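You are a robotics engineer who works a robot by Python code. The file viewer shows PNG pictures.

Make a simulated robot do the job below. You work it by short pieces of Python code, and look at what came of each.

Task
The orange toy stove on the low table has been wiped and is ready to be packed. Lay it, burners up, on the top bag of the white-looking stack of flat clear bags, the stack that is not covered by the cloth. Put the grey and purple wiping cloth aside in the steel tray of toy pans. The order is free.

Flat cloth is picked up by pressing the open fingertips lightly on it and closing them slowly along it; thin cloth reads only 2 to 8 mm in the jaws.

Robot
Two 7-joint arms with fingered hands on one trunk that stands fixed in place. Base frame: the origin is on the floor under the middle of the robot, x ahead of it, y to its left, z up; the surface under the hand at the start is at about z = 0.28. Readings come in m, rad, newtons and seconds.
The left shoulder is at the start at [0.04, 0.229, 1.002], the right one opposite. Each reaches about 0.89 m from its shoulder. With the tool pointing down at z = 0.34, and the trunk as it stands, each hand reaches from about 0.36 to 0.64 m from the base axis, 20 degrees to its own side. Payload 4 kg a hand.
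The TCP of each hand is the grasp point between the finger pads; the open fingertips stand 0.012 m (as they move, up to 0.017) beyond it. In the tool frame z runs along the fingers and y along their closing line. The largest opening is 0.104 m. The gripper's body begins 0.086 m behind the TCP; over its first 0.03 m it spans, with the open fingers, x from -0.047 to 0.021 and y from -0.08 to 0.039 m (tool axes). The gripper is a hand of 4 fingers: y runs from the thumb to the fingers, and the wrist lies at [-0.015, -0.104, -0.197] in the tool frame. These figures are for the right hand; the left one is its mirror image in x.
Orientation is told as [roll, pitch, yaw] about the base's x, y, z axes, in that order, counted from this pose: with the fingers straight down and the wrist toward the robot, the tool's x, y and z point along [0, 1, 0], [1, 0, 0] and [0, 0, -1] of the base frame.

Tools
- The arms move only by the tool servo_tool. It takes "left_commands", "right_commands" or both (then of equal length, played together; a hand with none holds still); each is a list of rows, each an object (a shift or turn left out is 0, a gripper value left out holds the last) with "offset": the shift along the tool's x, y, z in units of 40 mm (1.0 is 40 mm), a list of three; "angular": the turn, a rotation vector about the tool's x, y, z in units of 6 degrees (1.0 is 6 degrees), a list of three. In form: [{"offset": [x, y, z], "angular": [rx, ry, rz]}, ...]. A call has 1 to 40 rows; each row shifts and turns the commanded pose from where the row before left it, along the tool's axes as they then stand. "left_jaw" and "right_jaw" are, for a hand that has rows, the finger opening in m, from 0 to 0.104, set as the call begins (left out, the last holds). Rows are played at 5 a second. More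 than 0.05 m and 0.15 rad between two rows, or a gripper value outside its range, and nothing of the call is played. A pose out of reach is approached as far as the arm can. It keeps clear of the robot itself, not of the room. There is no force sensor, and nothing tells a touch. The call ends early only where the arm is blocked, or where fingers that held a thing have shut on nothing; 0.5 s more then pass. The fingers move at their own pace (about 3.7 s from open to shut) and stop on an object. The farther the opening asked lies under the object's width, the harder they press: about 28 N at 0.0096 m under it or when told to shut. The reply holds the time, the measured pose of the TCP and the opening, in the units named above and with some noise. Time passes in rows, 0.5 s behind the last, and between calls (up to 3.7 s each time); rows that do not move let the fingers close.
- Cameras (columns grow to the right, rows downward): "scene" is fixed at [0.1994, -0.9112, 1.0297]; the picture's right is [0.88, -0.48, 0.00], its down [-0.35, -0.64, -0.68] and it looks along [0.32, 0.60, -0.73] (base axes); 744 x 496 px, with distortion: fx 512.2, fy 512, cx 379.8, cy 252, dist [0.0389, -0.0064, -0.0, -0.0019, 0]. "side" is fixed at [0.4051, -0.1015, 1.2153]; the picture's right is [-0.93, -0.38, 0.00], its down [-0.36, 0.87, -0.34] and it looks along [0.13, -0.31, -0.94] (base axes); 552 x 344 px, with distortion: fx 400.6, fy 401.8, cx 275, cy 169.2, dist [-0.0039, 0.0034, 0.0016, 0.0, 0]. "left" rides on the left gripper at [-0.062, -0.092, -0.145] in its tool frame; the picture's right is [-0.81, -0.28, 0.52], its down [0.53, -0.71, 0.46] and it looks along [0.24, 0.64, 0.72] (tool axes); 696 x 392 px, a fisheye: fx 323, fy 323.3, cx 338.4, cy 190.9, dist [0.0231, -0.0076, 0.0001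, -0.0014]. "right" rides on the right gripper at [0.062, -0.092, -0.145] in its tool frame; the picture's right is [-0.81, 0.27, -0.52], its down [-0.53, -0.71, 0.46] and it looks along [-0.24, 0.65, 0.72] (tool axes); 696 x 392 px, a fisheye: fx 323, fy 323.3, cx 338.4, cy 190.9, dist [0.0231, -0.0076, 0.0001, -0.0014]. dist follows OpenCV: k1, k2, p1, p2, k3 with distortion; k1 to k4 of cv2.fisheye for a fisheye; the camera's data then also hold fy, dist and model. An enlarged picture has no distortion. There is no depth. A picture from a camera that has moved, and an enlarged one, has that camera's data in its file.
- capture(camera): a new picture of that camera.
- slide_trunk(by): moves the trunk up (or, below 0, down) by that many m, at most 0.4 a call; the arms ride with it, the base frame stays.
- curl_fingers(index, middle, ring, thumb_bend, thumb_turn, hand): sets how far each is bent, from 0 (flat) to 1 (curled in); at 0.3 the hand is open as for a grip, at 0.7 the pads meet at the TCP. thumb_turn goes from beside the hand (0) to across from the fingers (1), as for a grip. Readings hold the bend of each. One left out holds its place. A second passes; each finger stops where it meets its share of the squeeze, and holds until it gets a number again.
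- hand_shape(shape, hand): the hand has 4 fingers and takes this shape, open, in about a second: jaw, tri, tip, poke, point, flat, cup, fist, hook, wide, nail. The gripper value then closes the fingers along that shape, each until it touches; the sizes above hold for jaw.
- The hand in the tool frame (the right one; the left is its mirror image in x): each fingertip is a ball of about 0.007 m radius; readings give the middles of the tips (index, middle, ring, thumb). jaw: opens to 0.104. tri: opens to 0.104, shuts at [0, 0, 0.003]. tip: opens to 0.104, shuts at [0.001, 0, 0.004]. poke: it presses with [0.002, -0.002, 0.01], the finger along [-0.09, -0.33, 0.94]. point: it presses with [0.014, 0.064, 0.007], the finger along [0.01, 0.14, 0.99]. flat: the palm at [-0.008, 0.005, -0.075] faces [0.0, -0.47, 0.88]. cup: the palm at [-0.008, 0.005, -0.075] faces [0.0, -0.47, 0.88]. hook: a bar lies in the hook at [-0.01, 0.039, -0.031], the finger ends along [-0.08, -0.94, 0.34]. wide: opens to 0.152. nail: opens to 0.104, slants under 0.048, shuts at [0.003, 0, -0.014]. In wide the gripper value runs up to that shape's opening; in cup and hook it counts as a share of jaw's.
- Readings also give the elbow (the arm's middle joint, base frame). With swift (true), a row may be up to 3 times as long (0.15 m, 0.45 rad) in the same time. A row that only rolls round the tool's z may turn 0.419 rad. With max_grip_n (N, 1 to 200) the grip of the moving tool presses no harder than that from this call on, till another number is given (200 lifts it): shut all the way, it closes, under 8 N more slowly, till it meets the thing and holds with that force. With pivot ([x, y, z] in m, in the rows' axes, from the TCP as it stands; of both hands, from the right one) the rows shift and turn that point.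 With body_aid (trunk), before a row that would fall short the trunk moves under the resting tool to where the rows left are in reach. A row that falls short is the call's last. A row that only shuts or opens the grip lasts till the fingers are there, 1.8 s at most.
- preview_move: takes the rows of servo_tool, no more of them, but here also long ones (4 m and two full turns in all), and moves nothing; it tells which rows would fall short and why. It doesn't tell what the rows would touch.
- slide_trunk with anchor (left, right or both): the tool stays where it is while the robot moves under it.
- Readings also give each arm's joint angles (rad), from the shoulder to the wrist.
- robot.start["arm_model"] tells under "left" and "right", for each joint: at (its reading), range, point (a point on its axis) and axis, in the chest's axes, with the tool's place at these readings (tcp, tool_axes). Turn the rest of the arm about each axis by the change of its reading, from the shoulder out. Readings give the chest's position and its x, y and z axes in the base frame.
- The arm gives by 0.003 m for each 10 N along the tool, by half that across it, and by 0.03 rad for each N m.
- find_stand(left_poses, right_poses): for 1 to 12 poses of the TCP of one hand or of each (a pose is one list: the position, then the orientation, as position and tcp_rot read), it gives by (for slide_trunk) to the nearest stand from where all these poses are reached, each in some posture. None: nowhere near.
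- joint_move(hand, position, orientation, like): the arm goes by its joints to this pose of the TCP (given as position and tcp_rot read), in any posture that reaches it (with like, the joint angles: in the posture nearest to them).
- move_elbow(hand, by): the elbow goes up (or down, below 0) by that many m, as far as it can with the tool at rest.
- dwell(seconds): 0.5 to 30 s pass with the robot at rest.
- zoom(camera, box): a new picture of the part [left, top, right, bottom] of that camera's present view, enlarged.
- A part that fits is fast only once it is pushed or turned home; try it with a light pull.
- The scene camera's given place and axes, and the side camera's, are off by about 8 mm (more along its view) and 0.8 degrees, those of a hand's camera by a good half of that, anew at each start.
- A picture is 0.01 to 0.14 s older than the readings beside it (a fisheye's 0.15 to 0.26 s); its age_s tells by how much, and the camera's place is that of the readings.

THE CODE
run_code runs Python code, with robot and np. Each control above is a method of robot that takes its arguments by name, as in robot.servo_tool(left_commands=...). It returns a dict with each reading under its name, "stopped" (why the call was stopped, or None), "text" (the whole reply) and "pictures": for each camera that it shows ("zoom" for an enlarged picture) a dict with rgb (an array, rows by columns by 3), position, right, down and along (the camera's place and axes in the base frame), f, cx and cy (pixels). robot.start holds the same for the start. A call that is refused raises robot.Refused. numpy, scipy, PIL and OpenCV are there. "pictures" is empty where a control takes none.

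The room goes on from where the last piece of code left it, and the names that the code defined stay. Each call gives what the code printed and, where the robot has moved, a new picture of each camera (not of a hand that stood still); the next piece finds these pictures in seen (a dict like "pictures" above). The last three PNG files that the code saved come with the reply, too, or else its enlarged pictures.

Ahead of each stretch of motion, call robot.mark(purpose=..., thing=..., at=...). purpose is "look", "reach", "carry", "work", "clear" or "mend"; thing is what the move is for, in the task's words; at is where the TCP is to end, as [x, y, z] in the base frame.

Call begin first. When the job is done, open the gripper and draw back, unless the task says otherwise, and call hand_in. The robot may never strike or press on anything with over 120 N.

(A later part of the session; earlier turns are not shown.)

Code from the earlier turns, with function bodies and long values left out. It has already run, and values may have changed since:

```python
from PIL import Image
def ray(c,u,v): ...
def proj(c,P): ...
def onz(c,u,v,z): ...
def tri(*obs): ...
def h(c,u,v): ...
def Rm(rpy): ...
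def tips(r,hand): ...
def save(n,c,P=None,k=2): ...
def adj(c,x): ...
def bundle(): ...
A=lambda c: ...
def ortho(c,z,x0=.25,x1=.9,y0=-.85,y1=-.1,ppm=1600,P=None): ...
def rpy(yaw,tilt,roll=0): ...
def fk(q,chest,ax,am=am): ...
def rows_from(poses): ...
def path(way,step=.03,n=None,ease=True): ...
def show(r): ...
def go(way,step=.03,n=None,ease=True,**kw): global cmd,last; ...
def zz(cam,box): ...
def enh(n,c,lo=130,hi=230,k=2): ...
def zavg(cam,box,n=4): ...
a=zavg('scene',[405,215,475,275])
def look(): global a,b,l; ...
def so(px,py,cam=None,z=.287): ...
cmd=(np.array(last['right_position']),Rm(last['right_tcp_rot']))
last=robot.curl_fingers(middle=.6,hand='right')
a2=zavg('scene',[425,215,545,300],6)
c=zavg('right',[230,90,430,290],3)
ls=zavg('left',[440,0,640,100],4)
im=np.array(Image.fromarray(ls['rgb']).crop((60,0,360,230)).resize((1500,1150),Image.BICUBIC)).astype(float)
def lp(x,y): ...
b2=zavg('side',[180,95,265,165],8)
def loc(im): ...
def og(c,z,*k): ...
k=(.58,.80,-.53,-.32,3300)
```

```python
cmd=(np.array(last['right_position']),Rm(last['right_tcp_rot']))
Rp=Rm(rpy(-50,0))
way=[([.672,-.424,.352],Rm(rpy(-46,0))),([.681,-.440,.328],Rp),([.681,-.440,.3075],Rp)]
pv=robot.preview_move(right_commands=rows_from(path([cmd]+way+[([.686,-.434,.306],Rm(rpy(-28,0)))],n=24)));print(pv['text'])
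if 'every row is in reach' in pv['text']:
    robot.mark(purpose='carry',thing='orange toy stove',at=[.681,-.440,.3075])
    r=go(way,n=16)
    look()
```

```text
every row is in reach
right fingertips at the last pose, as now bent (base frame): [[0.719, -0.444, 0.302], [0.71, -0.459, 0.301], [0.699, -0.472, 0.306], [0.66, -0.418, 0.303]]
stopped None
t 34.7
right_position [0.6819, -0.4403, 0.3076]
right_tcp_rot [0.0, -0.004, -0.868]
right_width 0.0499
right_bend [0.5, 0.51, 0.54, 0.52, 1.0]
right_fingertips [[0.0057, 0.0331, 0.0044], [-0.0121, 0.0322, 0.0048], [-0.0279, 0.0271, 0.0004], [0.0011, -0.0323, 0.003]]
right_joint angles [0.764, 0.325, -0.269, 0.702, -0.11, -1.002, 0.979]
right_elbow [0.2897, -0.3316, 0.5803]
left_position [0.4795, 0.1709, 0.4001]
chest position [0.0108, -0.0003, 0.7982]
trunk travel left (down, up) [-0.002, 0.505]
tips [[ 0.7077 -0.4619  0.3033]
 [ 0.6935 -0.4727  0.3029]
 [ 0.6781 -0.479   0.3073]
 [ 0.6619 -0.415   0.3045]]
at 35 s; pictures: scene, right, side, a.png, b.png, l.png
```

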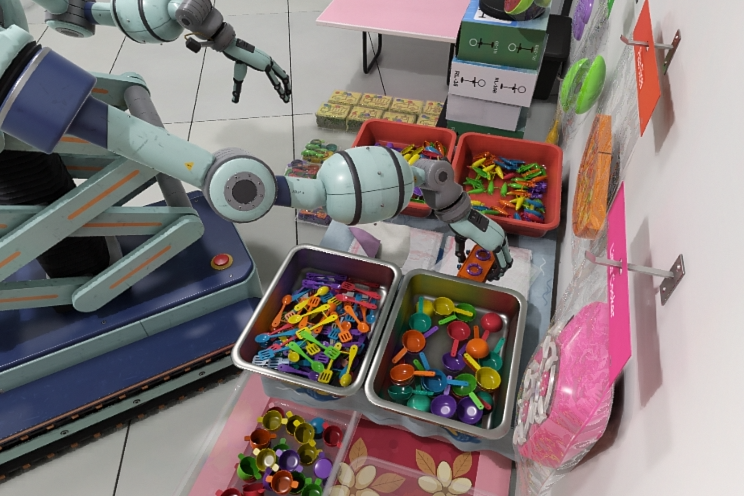

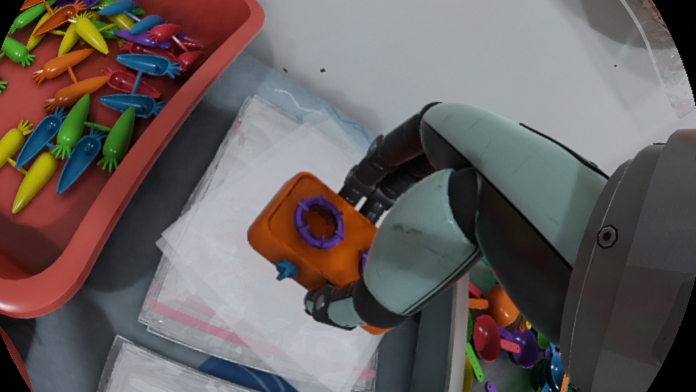

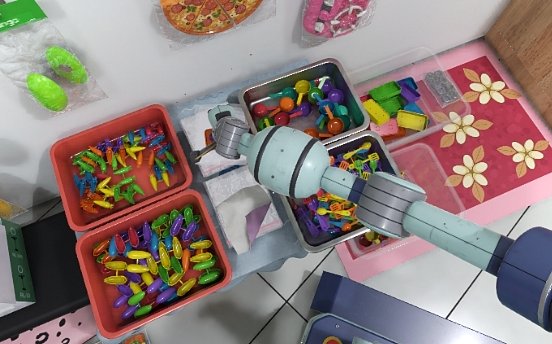

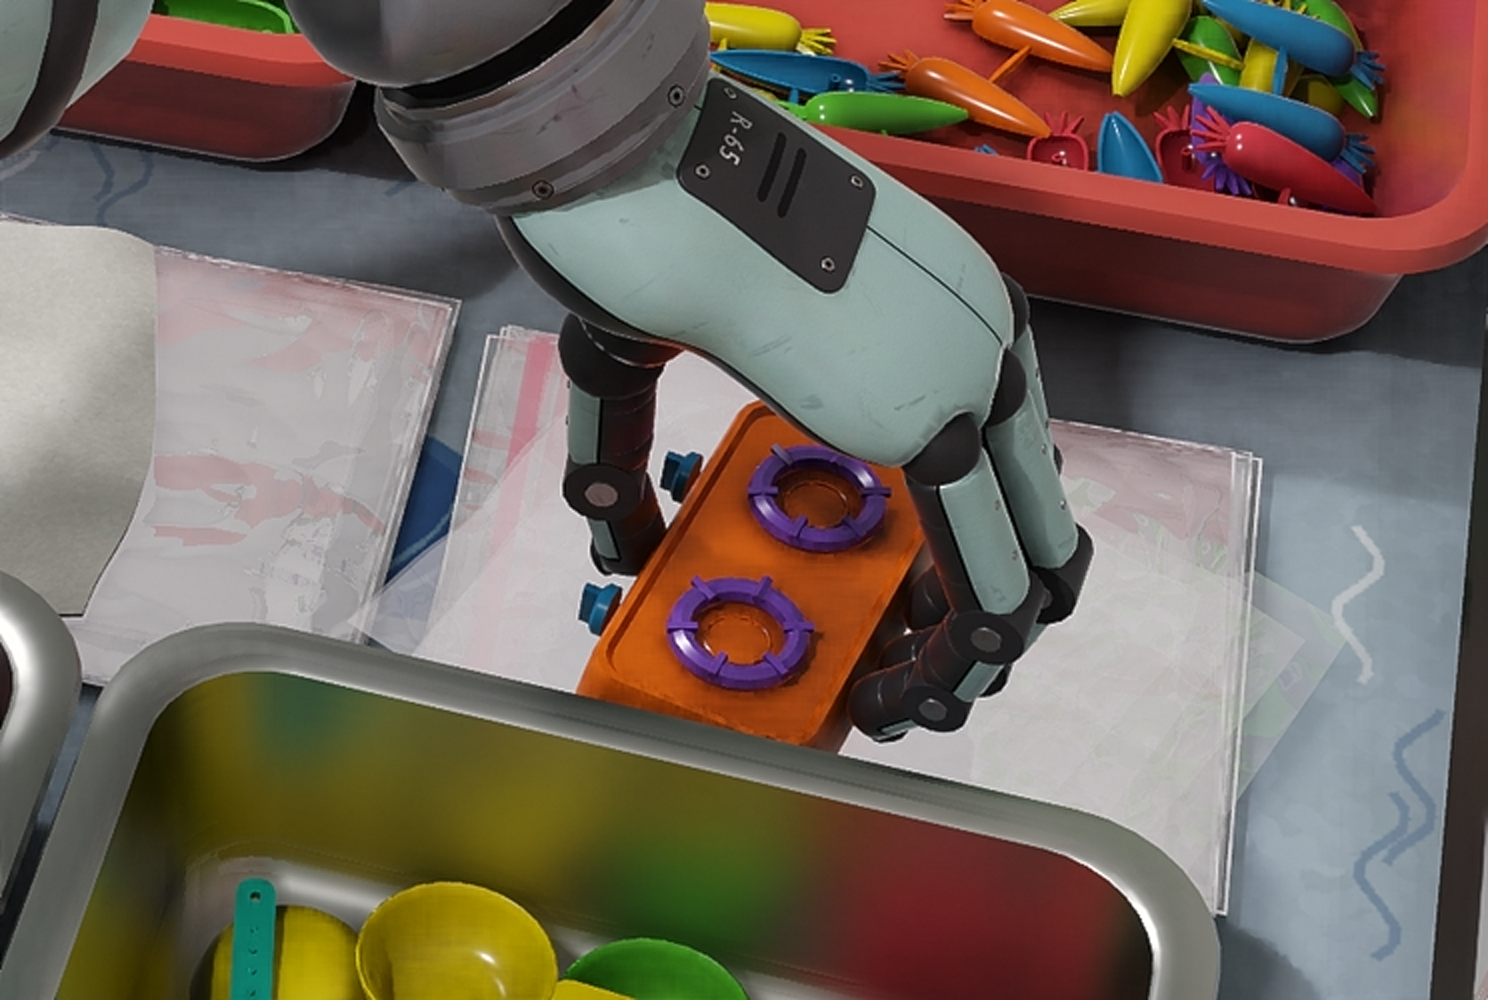

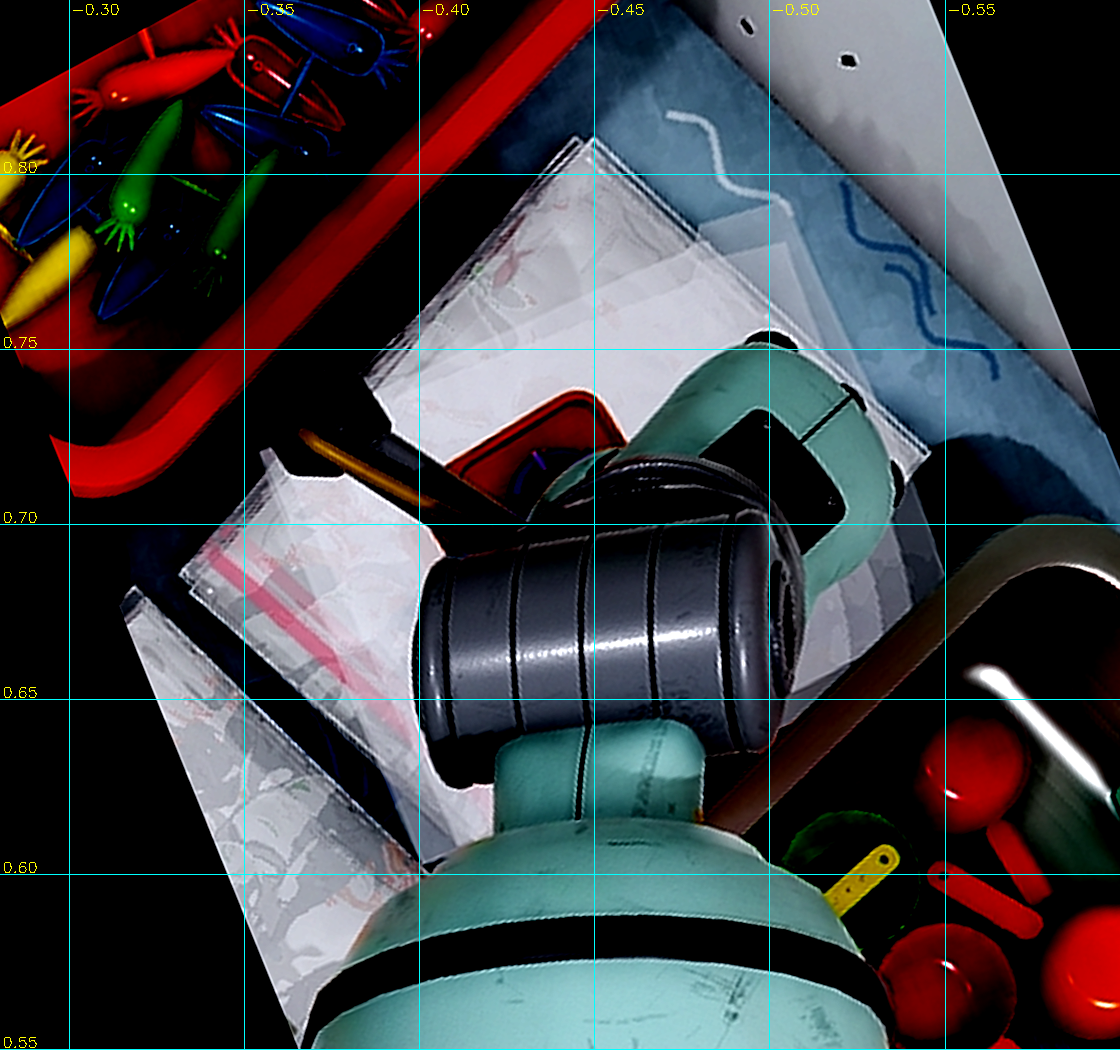

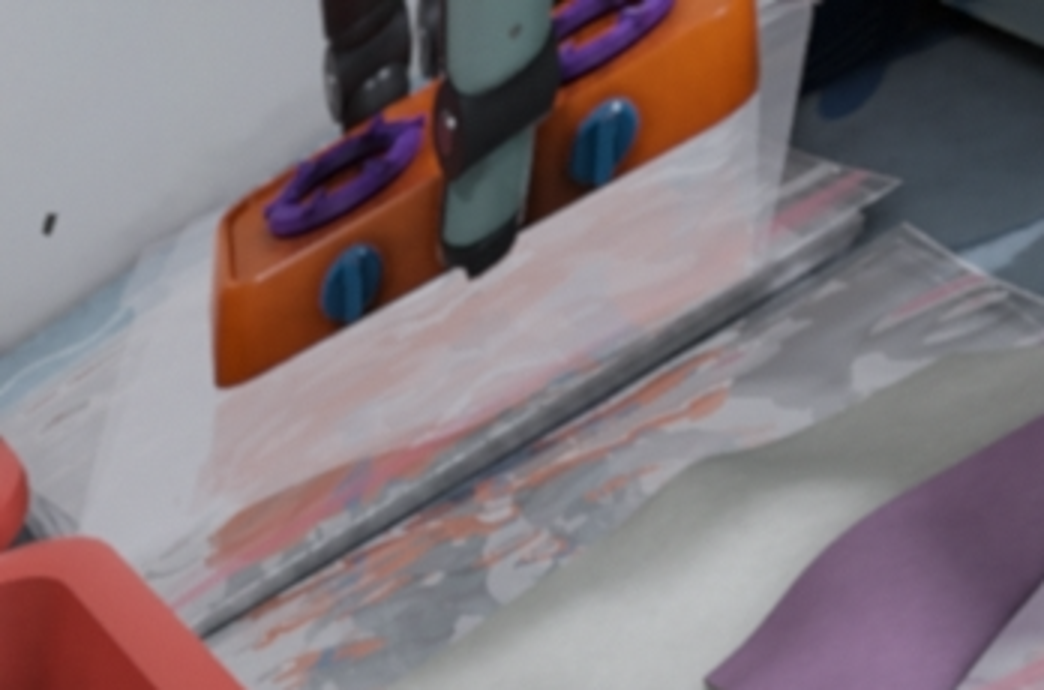

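```python
robot.mark(purpose='mend',thing='top bags lying askew under the stove',at=[.684,-.436,.306])
r=go([([.681,-.440,.306],Rp),([.684,-.436,.306],Rm(rpy(-38,0)))],n=8)
look()
```

```text
stopped None
t 36.7
right_position [0.6859, -0.4351, 0.3058]
right_tcp_rot [-0.003, 0.003, -0.665]
right_width 0.0499
right_bend [0.5, 0.51, 0.54, 0.52, 1.0]
right_fingertips [[0.0057, 0.0331, 0.0044], [-0.0121, 0.0322, 0.0048], [-0.0279, 0.0271, 0.0004], [0.0011, -0.0323, 0.003]]
right_joint angles [0.737, 0.356, -0.267, 0.74, 0.017, -0.92, 0.744]
right_elbow [0.2837, -0.3422, 0.5789]
left_position [0.4795, 0.1709, 0.4001]
chest position [0.0107, -0.0003, 0.7982]
trunk travel left (down, up) [-0.002, 0.505]
tips [[ 0.7154 -0.451   0.3013]
 [ 0.7038 -0.4645  0.3009]
 [ 0.69   -0.4738  0.3054]
 [ 0.6611 -0.4143  0.3029]]
at 37 s; pictures: scene, right, side, a.png, b.png, l.png
```

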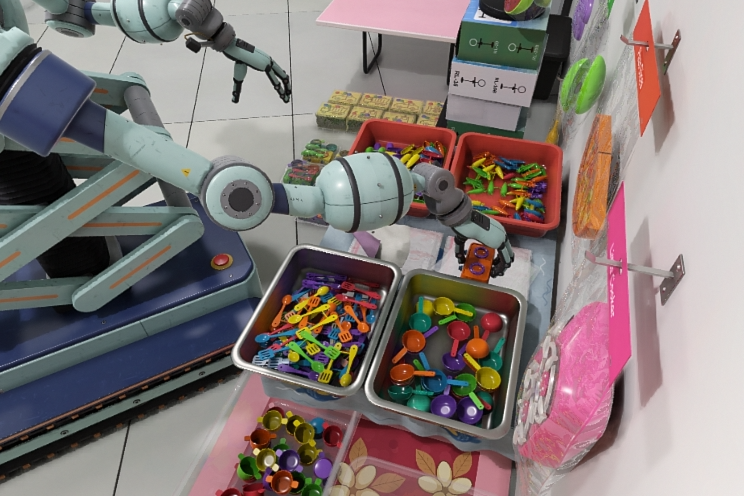

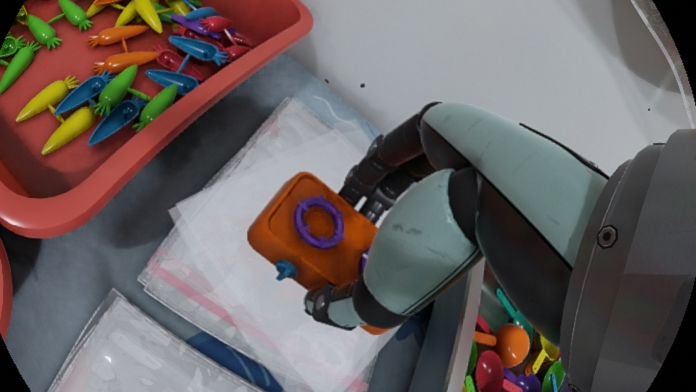

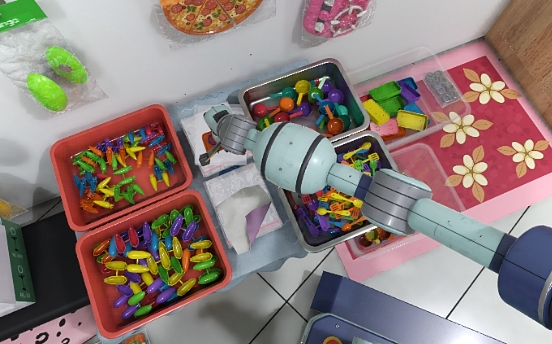

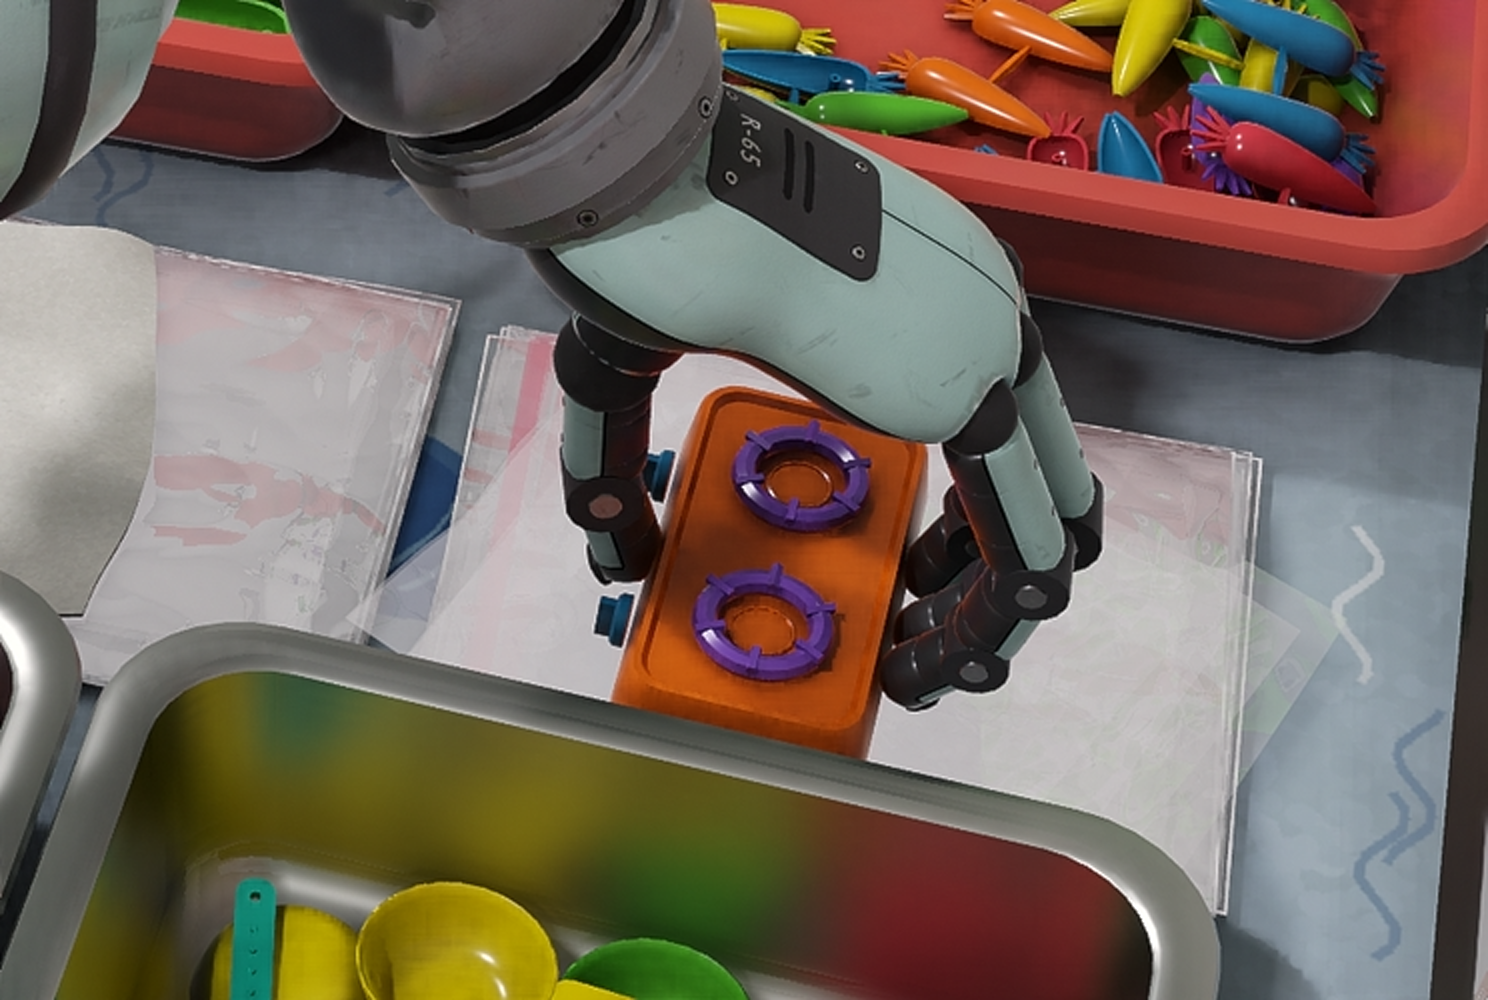

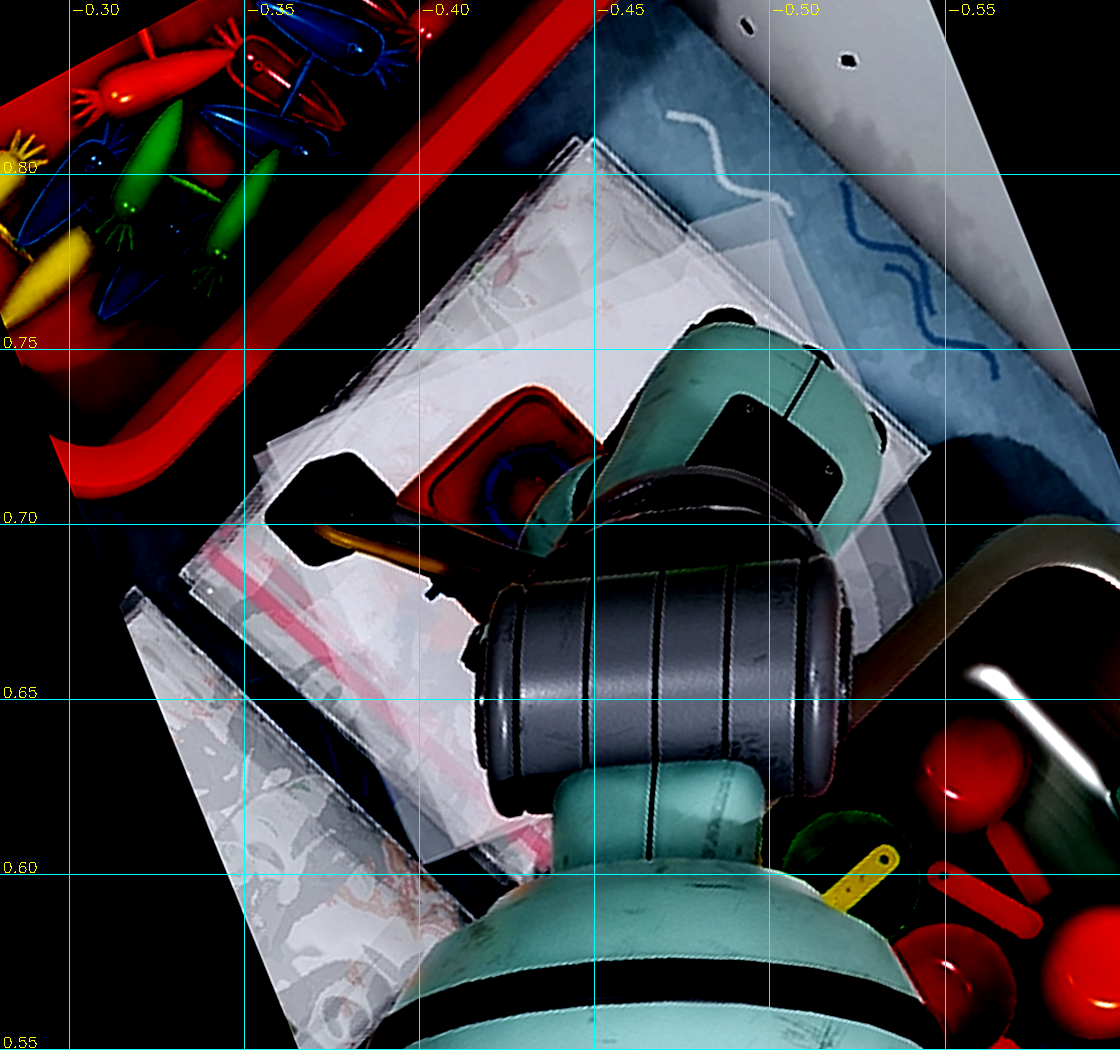

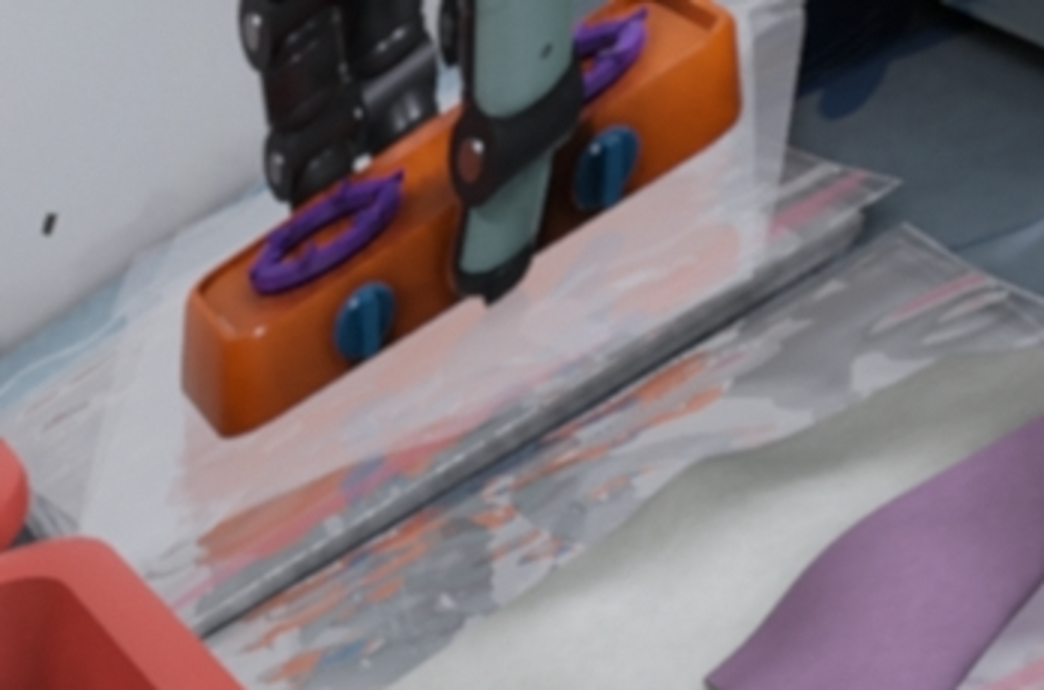

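```python
c0=zz('right',[235,160,395,320])
robot.mark(purpose='mend',thing='top bags lying askew under the stove',at=[.686,-.434,.303])
ps=[cmd]+path([cmd,([.684,-.436,.303],cmd[1])],n=2)[1:]
ps+=path([ps[-1],([.686,-.434,.303],Rm(rpy(-28,0)))],n=7)[1:]
last=robot.servo_tool(right_commands=rows_from(ps));cmd=ps[-1];show(last)
look()
c1=zz('right',[235,160,395,320]);Image.fromarray(np.hstack([c0['rgb'],c1['rgb']])).save('l.png')
```

```text
stopped None
t 39.1
right_position [0.6882, -0.4342, 0.3049]
right_tcp_rot [-0.003, -0.003, -0.487]
right_width 0.0502
right_bend [0.5, 0.51, 0.54, 0.52, 0.99]
right_fingertips [[0.0066, 0.0335, 0.0042], [-0.0121, 0.0322, 0.0048], [-0.0279, 0.0271, 0.0004], [0.0011, -0.0324, 0.0028]]
right_joint angles [0.724, 0.384, -0.269, 0.745, 0.166, -0.84, 0.508]
right_elbow [0.2742, -0.3514, 0.5759]
left_position [0.4793, 0.171, 0.4003]
chest position [0.0104, -0.0001, 0.7982]
trunk travel left (down, up) [-0.002, 0.505]
tips [[ 0.7209 -0.4441  0.3008]
 [ 0.711  -0.46    0.3002]
 [ 0.6991 -0.4715  0.3047]
 [ 0.6601 -0.4181  0.302 ]]
at 41 s; pictures: scene, right, side, a.png, b.png, l.png
```

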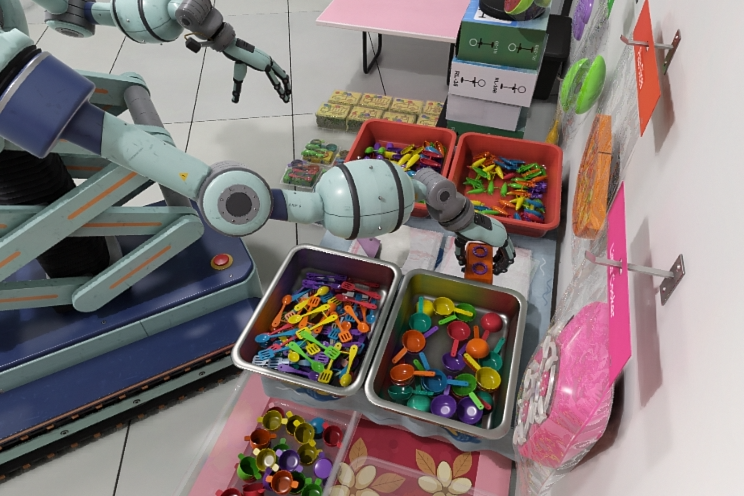

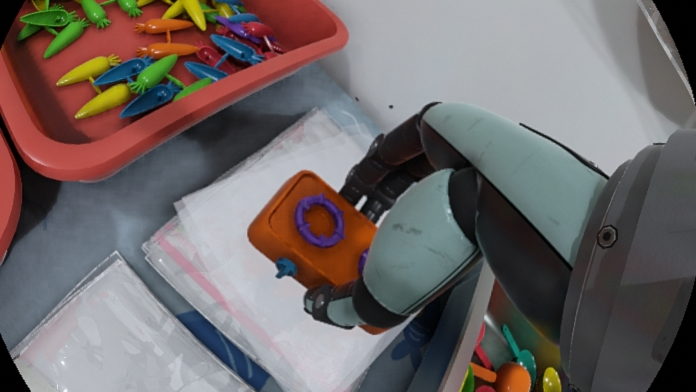

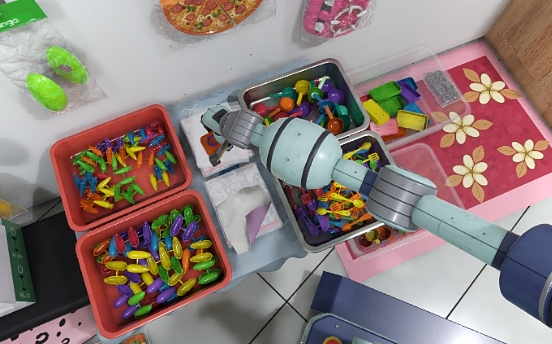

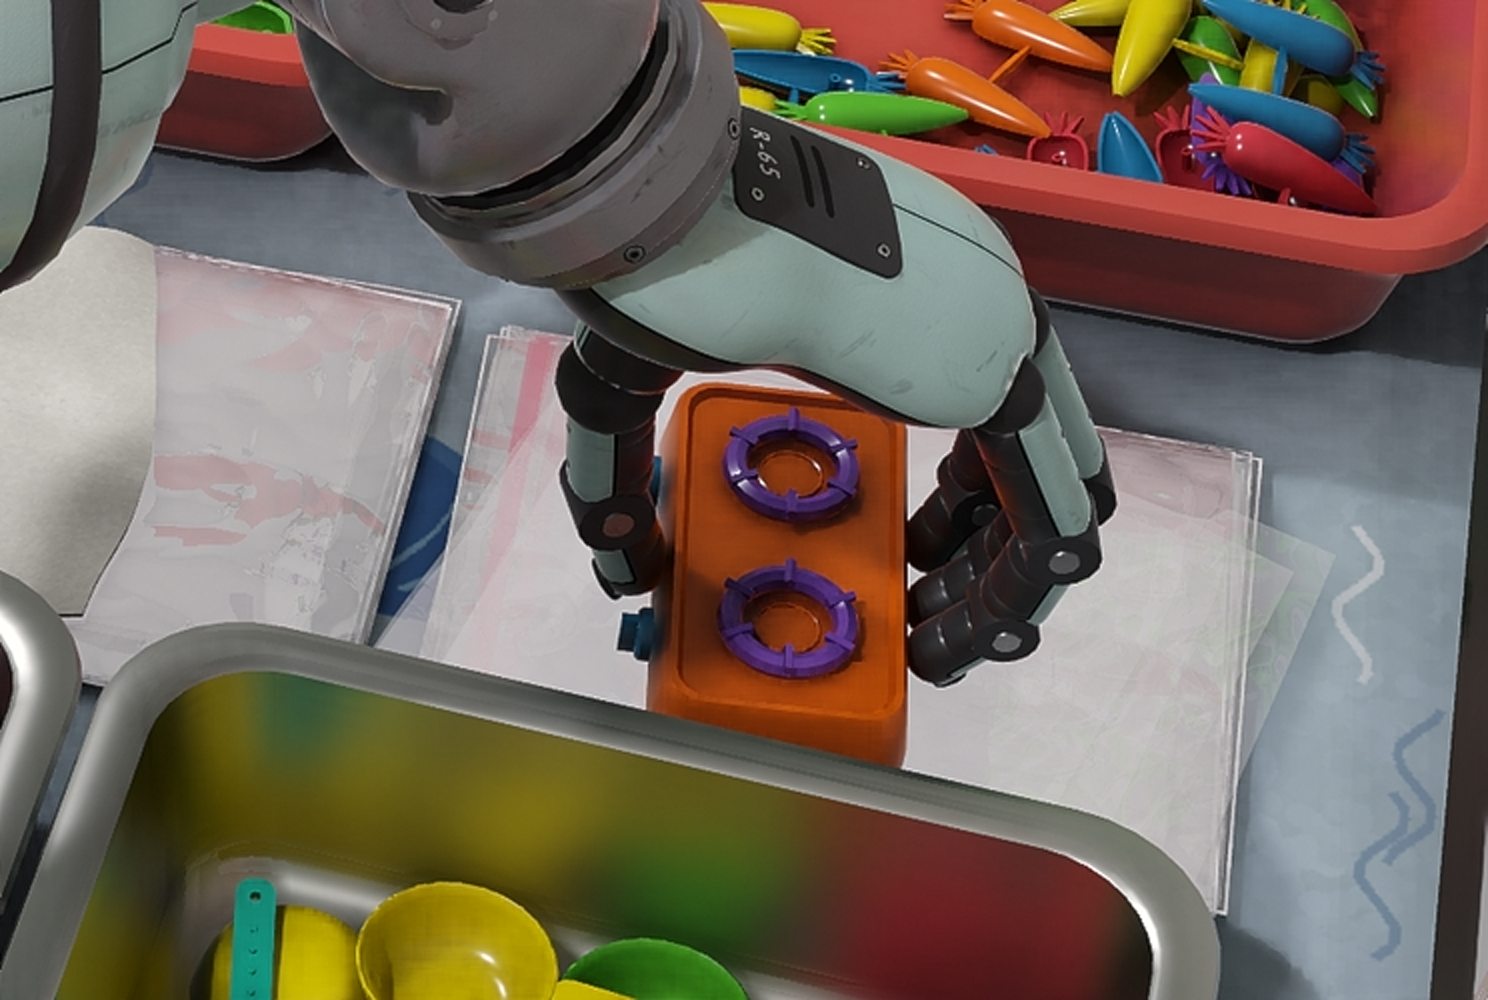

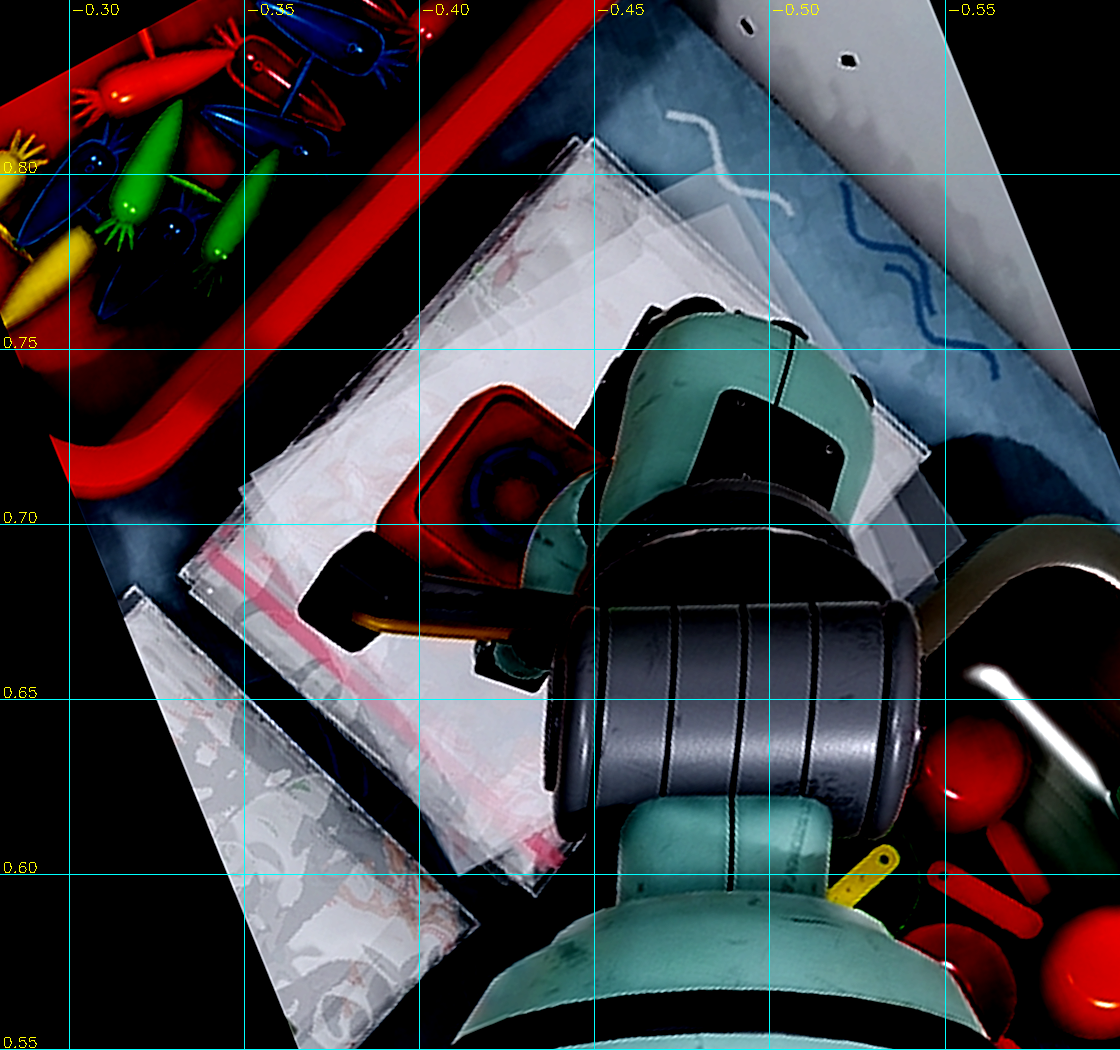

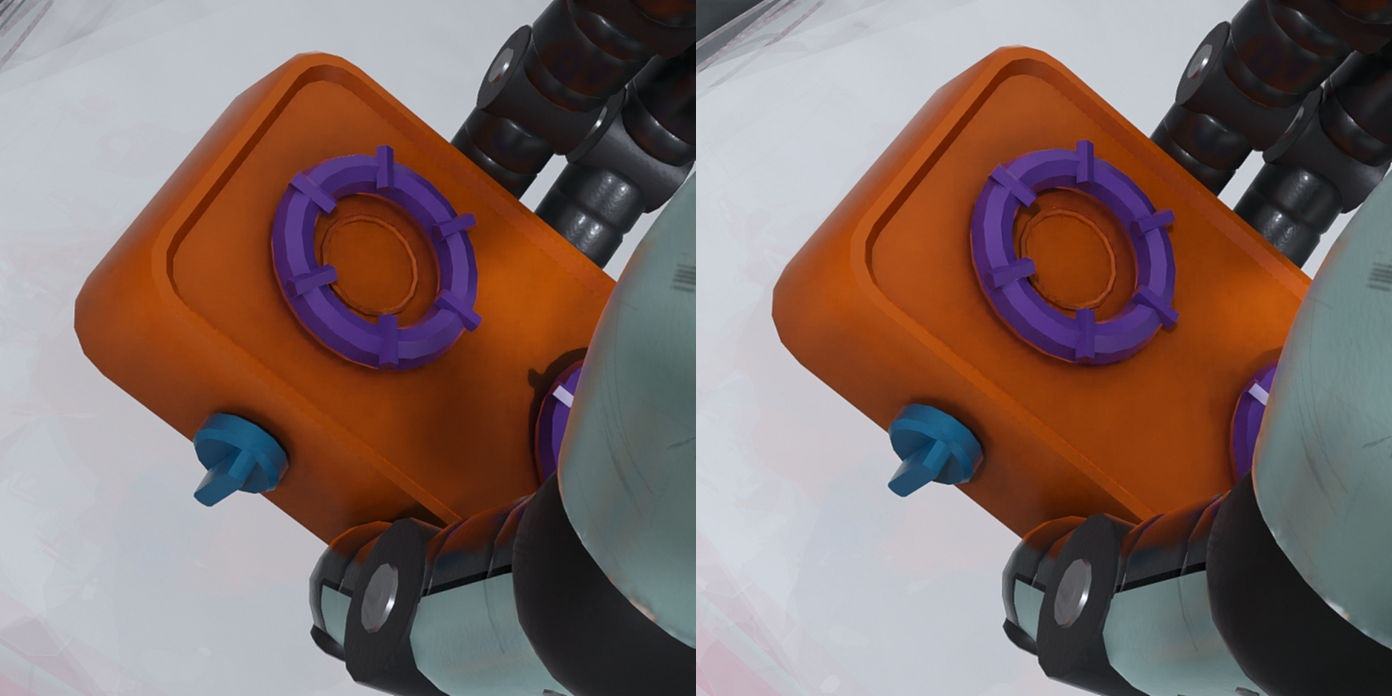

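```python
robot.mark(purpose='mend',thing='top bags lying askew under the stove',at=[.688,-.430,.303])
r=go([([.688,-.430,.303],Rm(rpy(-15,0)))],n=8)
look()
```

```text
stopped None
t 42.6
right_position [0.689, -0.4308, 0.3046]
right_tcp_rot [-0.004, -0.004, -0.261]
right_width 0.0502
right_bend [0.5, 0.51, 0.54, 0.52, 0.99]
right_fingertips [[0.0066, 0.0335, 0.0042], [-0.0121, 0.0322, 0.0048], [-0.0279, 0.0271, 0.0004], [0.0014, -0.0309, 0.004]]
right_joint angles [0.726, 0.414, -0.274, 0.728, 0.384, -0.777, 0.176]
right_elbow [0.2736, -0.3607, 0.5777]
left_position [0.4794, 0.171, 0.4002]
chest position [0.0105, -0.0002, 0.7982]
trunk travel left (down, up) [-0.002, 0.505]
tips [[ 0.7231 -0.4331  0.3005]
 [ 0.717  -0.4508  0.3   ]
 [ 0.708  -0.4647  0.3044]
 [ 0.6595 -0.4215  0.3005]]
at 43 s; pictures: scene, right, side, a.png, b.png, l.png
```

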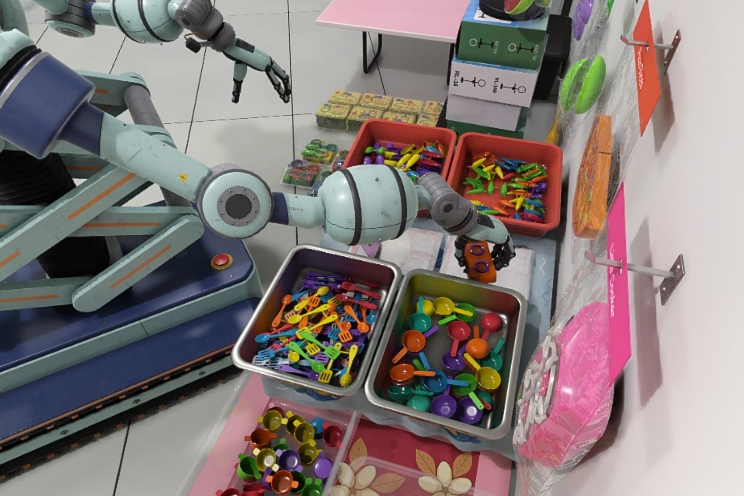

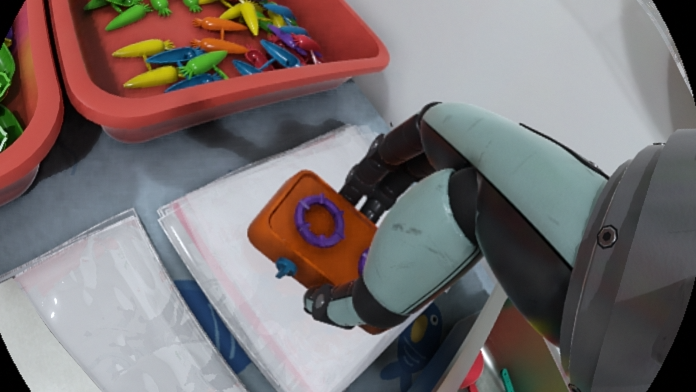

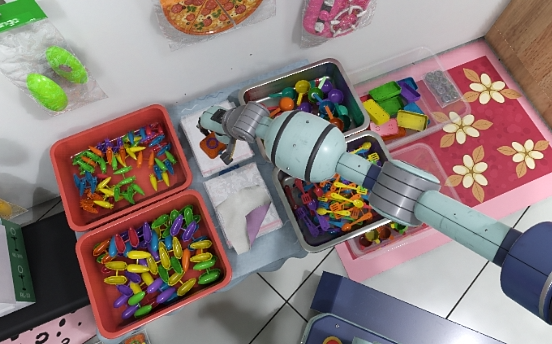

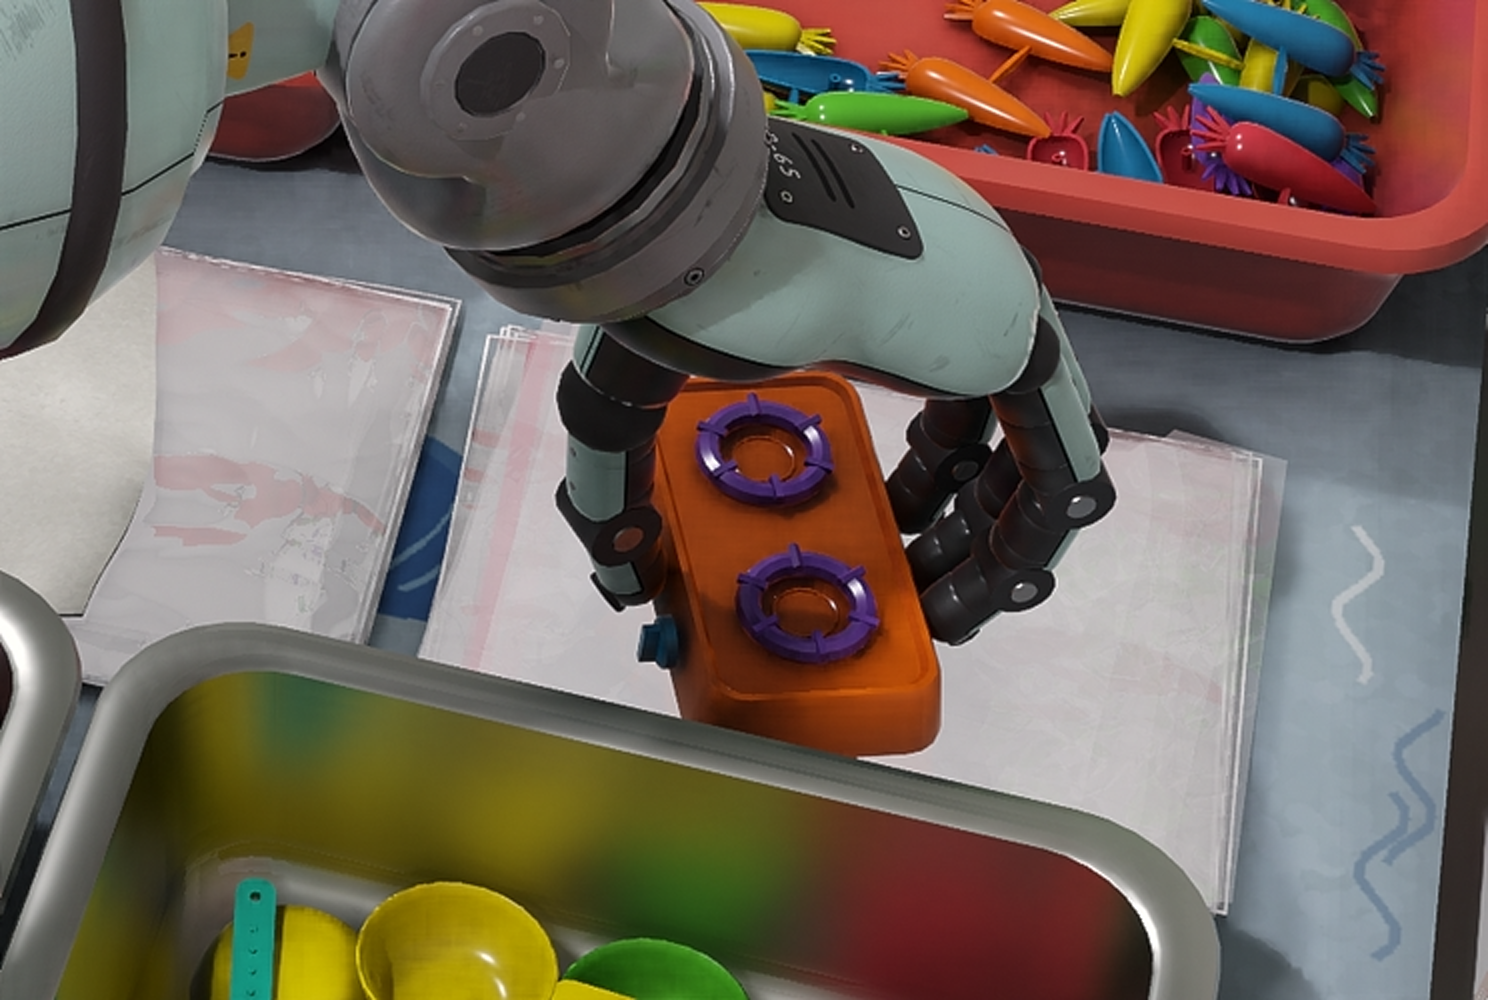

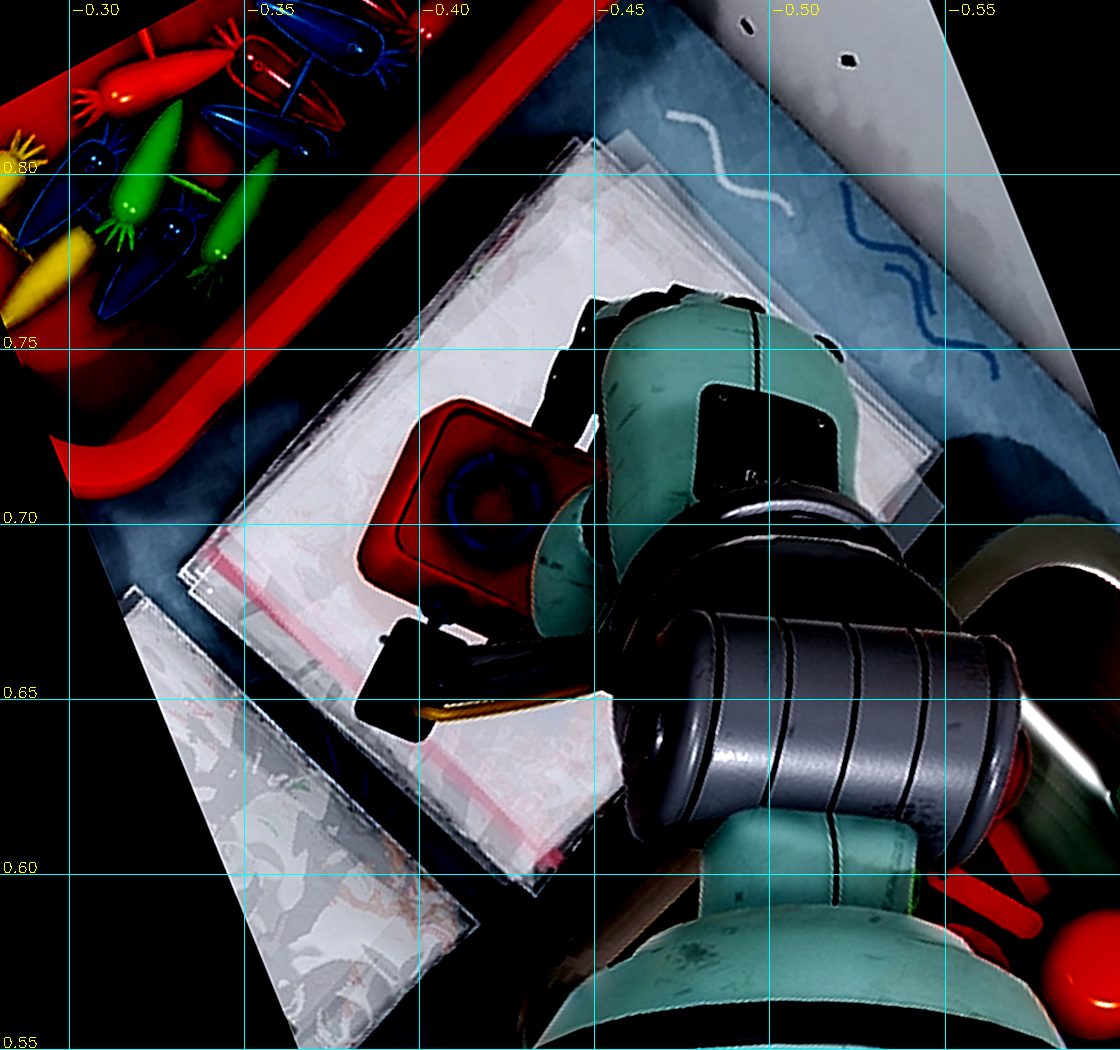

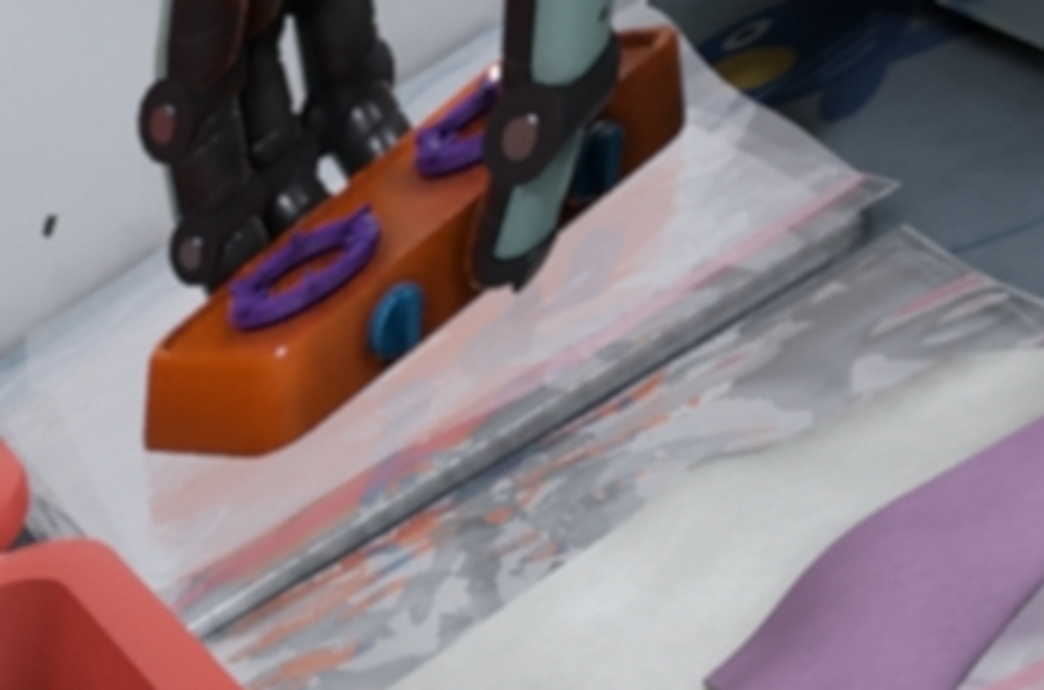

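```python
Rc=Rm(rpy(-20,0))
up=(np.array([.686,-.428,.35]),cmd[1])
way=[([.65,-.39,.375],Rm(rpy(-17,0))),([.56,-.297,.37],Rc),([.541,-.275,.345],Rc)]
pv=robot.preview_move(right_commands=rows_from(path([cmd,up]+way+[([.541,-.275,.297],Rc)],n=24)));print(pv['text'])
robot.mark(purpose='clear',thing='orange toy stove',at=up[0].tolist())
p1=(cmd[0]+[0,0,.0025],cmd[1])
last=robot.servo_tool(right_commands=rows_from([cmd,p1])+[{}]*3,right_jaw=.068);cmd=p1;show(last)
if last['right_width']>.06:
    r=go([up],n=5)
    if 'every row is in reach' in pv['text']:
        robot.mark(purpose='reach',thing='grey and purple wiping cloth',at=[.541,-.275,.298])
        r=go(way,n=11,right_jaw=.082)
a=zz('scene',[335,190,550,310]);c=zz('right',[170,140,430,390]);l=zz('left',[480,0,640,80])
save('a',a)
T=tips(last,'right');T[:,2]=.288
save('c',c,T);save('l',l,T)
```

```text
every row is in reach
right fingertips at the last pose, as now bent (base frame): [[0.576, -0.281, 0.293], [0.568, -0.298, 0.292], [0.559, -0.311, 0.297], [0.514, -0.263, 0.293]]
stopped None
t 48.4
right_position [0.6903, -0.4308, 0.3061]
right_tcp_rot [-0.002, 0.0, -0.263]
right_width 0.0686
right_bend [0.44, 0.44, 0.44, 0.44, 0.99]
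right_fingertips [[0.0057, 0.0408, 0.0035], [-0.0113, 0.0421, 0.0034], [-0.0264, 0.0424, 0.0007], [-0.0002, -0.0427, 0.0032]]
right_joint angles [0.728, 0.415, -0.272, 0.73, 0.387, -0.782, 0.175]
right_elbow [0.2762, -0.3576, 0.5802]
left_position [0.4795, 0.1709, 0.4001]
chest position [0.0107, -0.0003, 0.7982]
trunk travel left (down, up) [-0.002, 0.505]
tips [[ 0.7312 -0.4359  0.3026]
 [ 0.728  -0.4527  0.3027]
 [ 0.7244 -0.4673  0.3055]
 [ 0.649  -0.4199  0.3029]]
stopped None
t 50.0
right_position [0.6878, -0.4285, 0.3507]
right_tcp_rot [-0.002, 0.0, -0.263]
right_width 0.0682
right_bend [0.44, 0.44, 0.44, 0.44, 0.99]
right_fingertips [[0.0057, 0.0408, 0.0035], [-0.0113, 0.0421, 0.0034], [-0.0264, 0.0424, 0.0007], [0.0, -0.0419, 0.0027]]
right_joint angles [0.691, 0.461, -0.257, 0.935, 0.379, -0.941, 0.227]
right_elbow [0.2632, -0.3743, 0.5774]
left_position [0.4795, 0.1709, 0.4001]
chest position [0.0107, -0.0003, 0.7982]
trunk travel left (down, up) [-0.002, 0.505]
tips [[ 0.7287 -0.4336  0.3472]
 [ 0.7255 -0.4504  0.3473]
 [ 0.7219 -0.465   0.3501]
 [ 0.6473 -0.4176  0.348 ]]
stopped None
t 52.6
right_position [0.542, -0.2749, 0.344]
right_tcp_rot [-0.004, -0.005, -0.345]
right_width 0.0805
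right_bend [0.39, 0.39, 0.38, 0.39, 0.99]
right_fingertips [[0.0062, 0.0476, 0.0046], [-0.0112, 0.0479, 0.004], [-0.0267, 0.0488, -0.0003], [-0.0009, -0.0492, 0.0026]]
right_joint angles [0.218, 0.415, -0.328, 1.773, 0.035, -1.33, 0.735]
right_elbow [0.138, -0.357, 0.4942]
left_position [0.4794, 0.1709, 0.4001]
chest position [0.01, -0.0002, 0.7975]
trunk travel left (down, up) [-0.002, 0.505]
tips [[ 0.5889 -0.2852  0.3396]
 [ 0.5833 -0.3017  0.3403]
 [ 0.5789 -0.3165  0.3447]
 [ 0.4954 -0.2591  0.3412]]
at 53 s; pictures: scene, right, side, a.png, c.png, l.png
```

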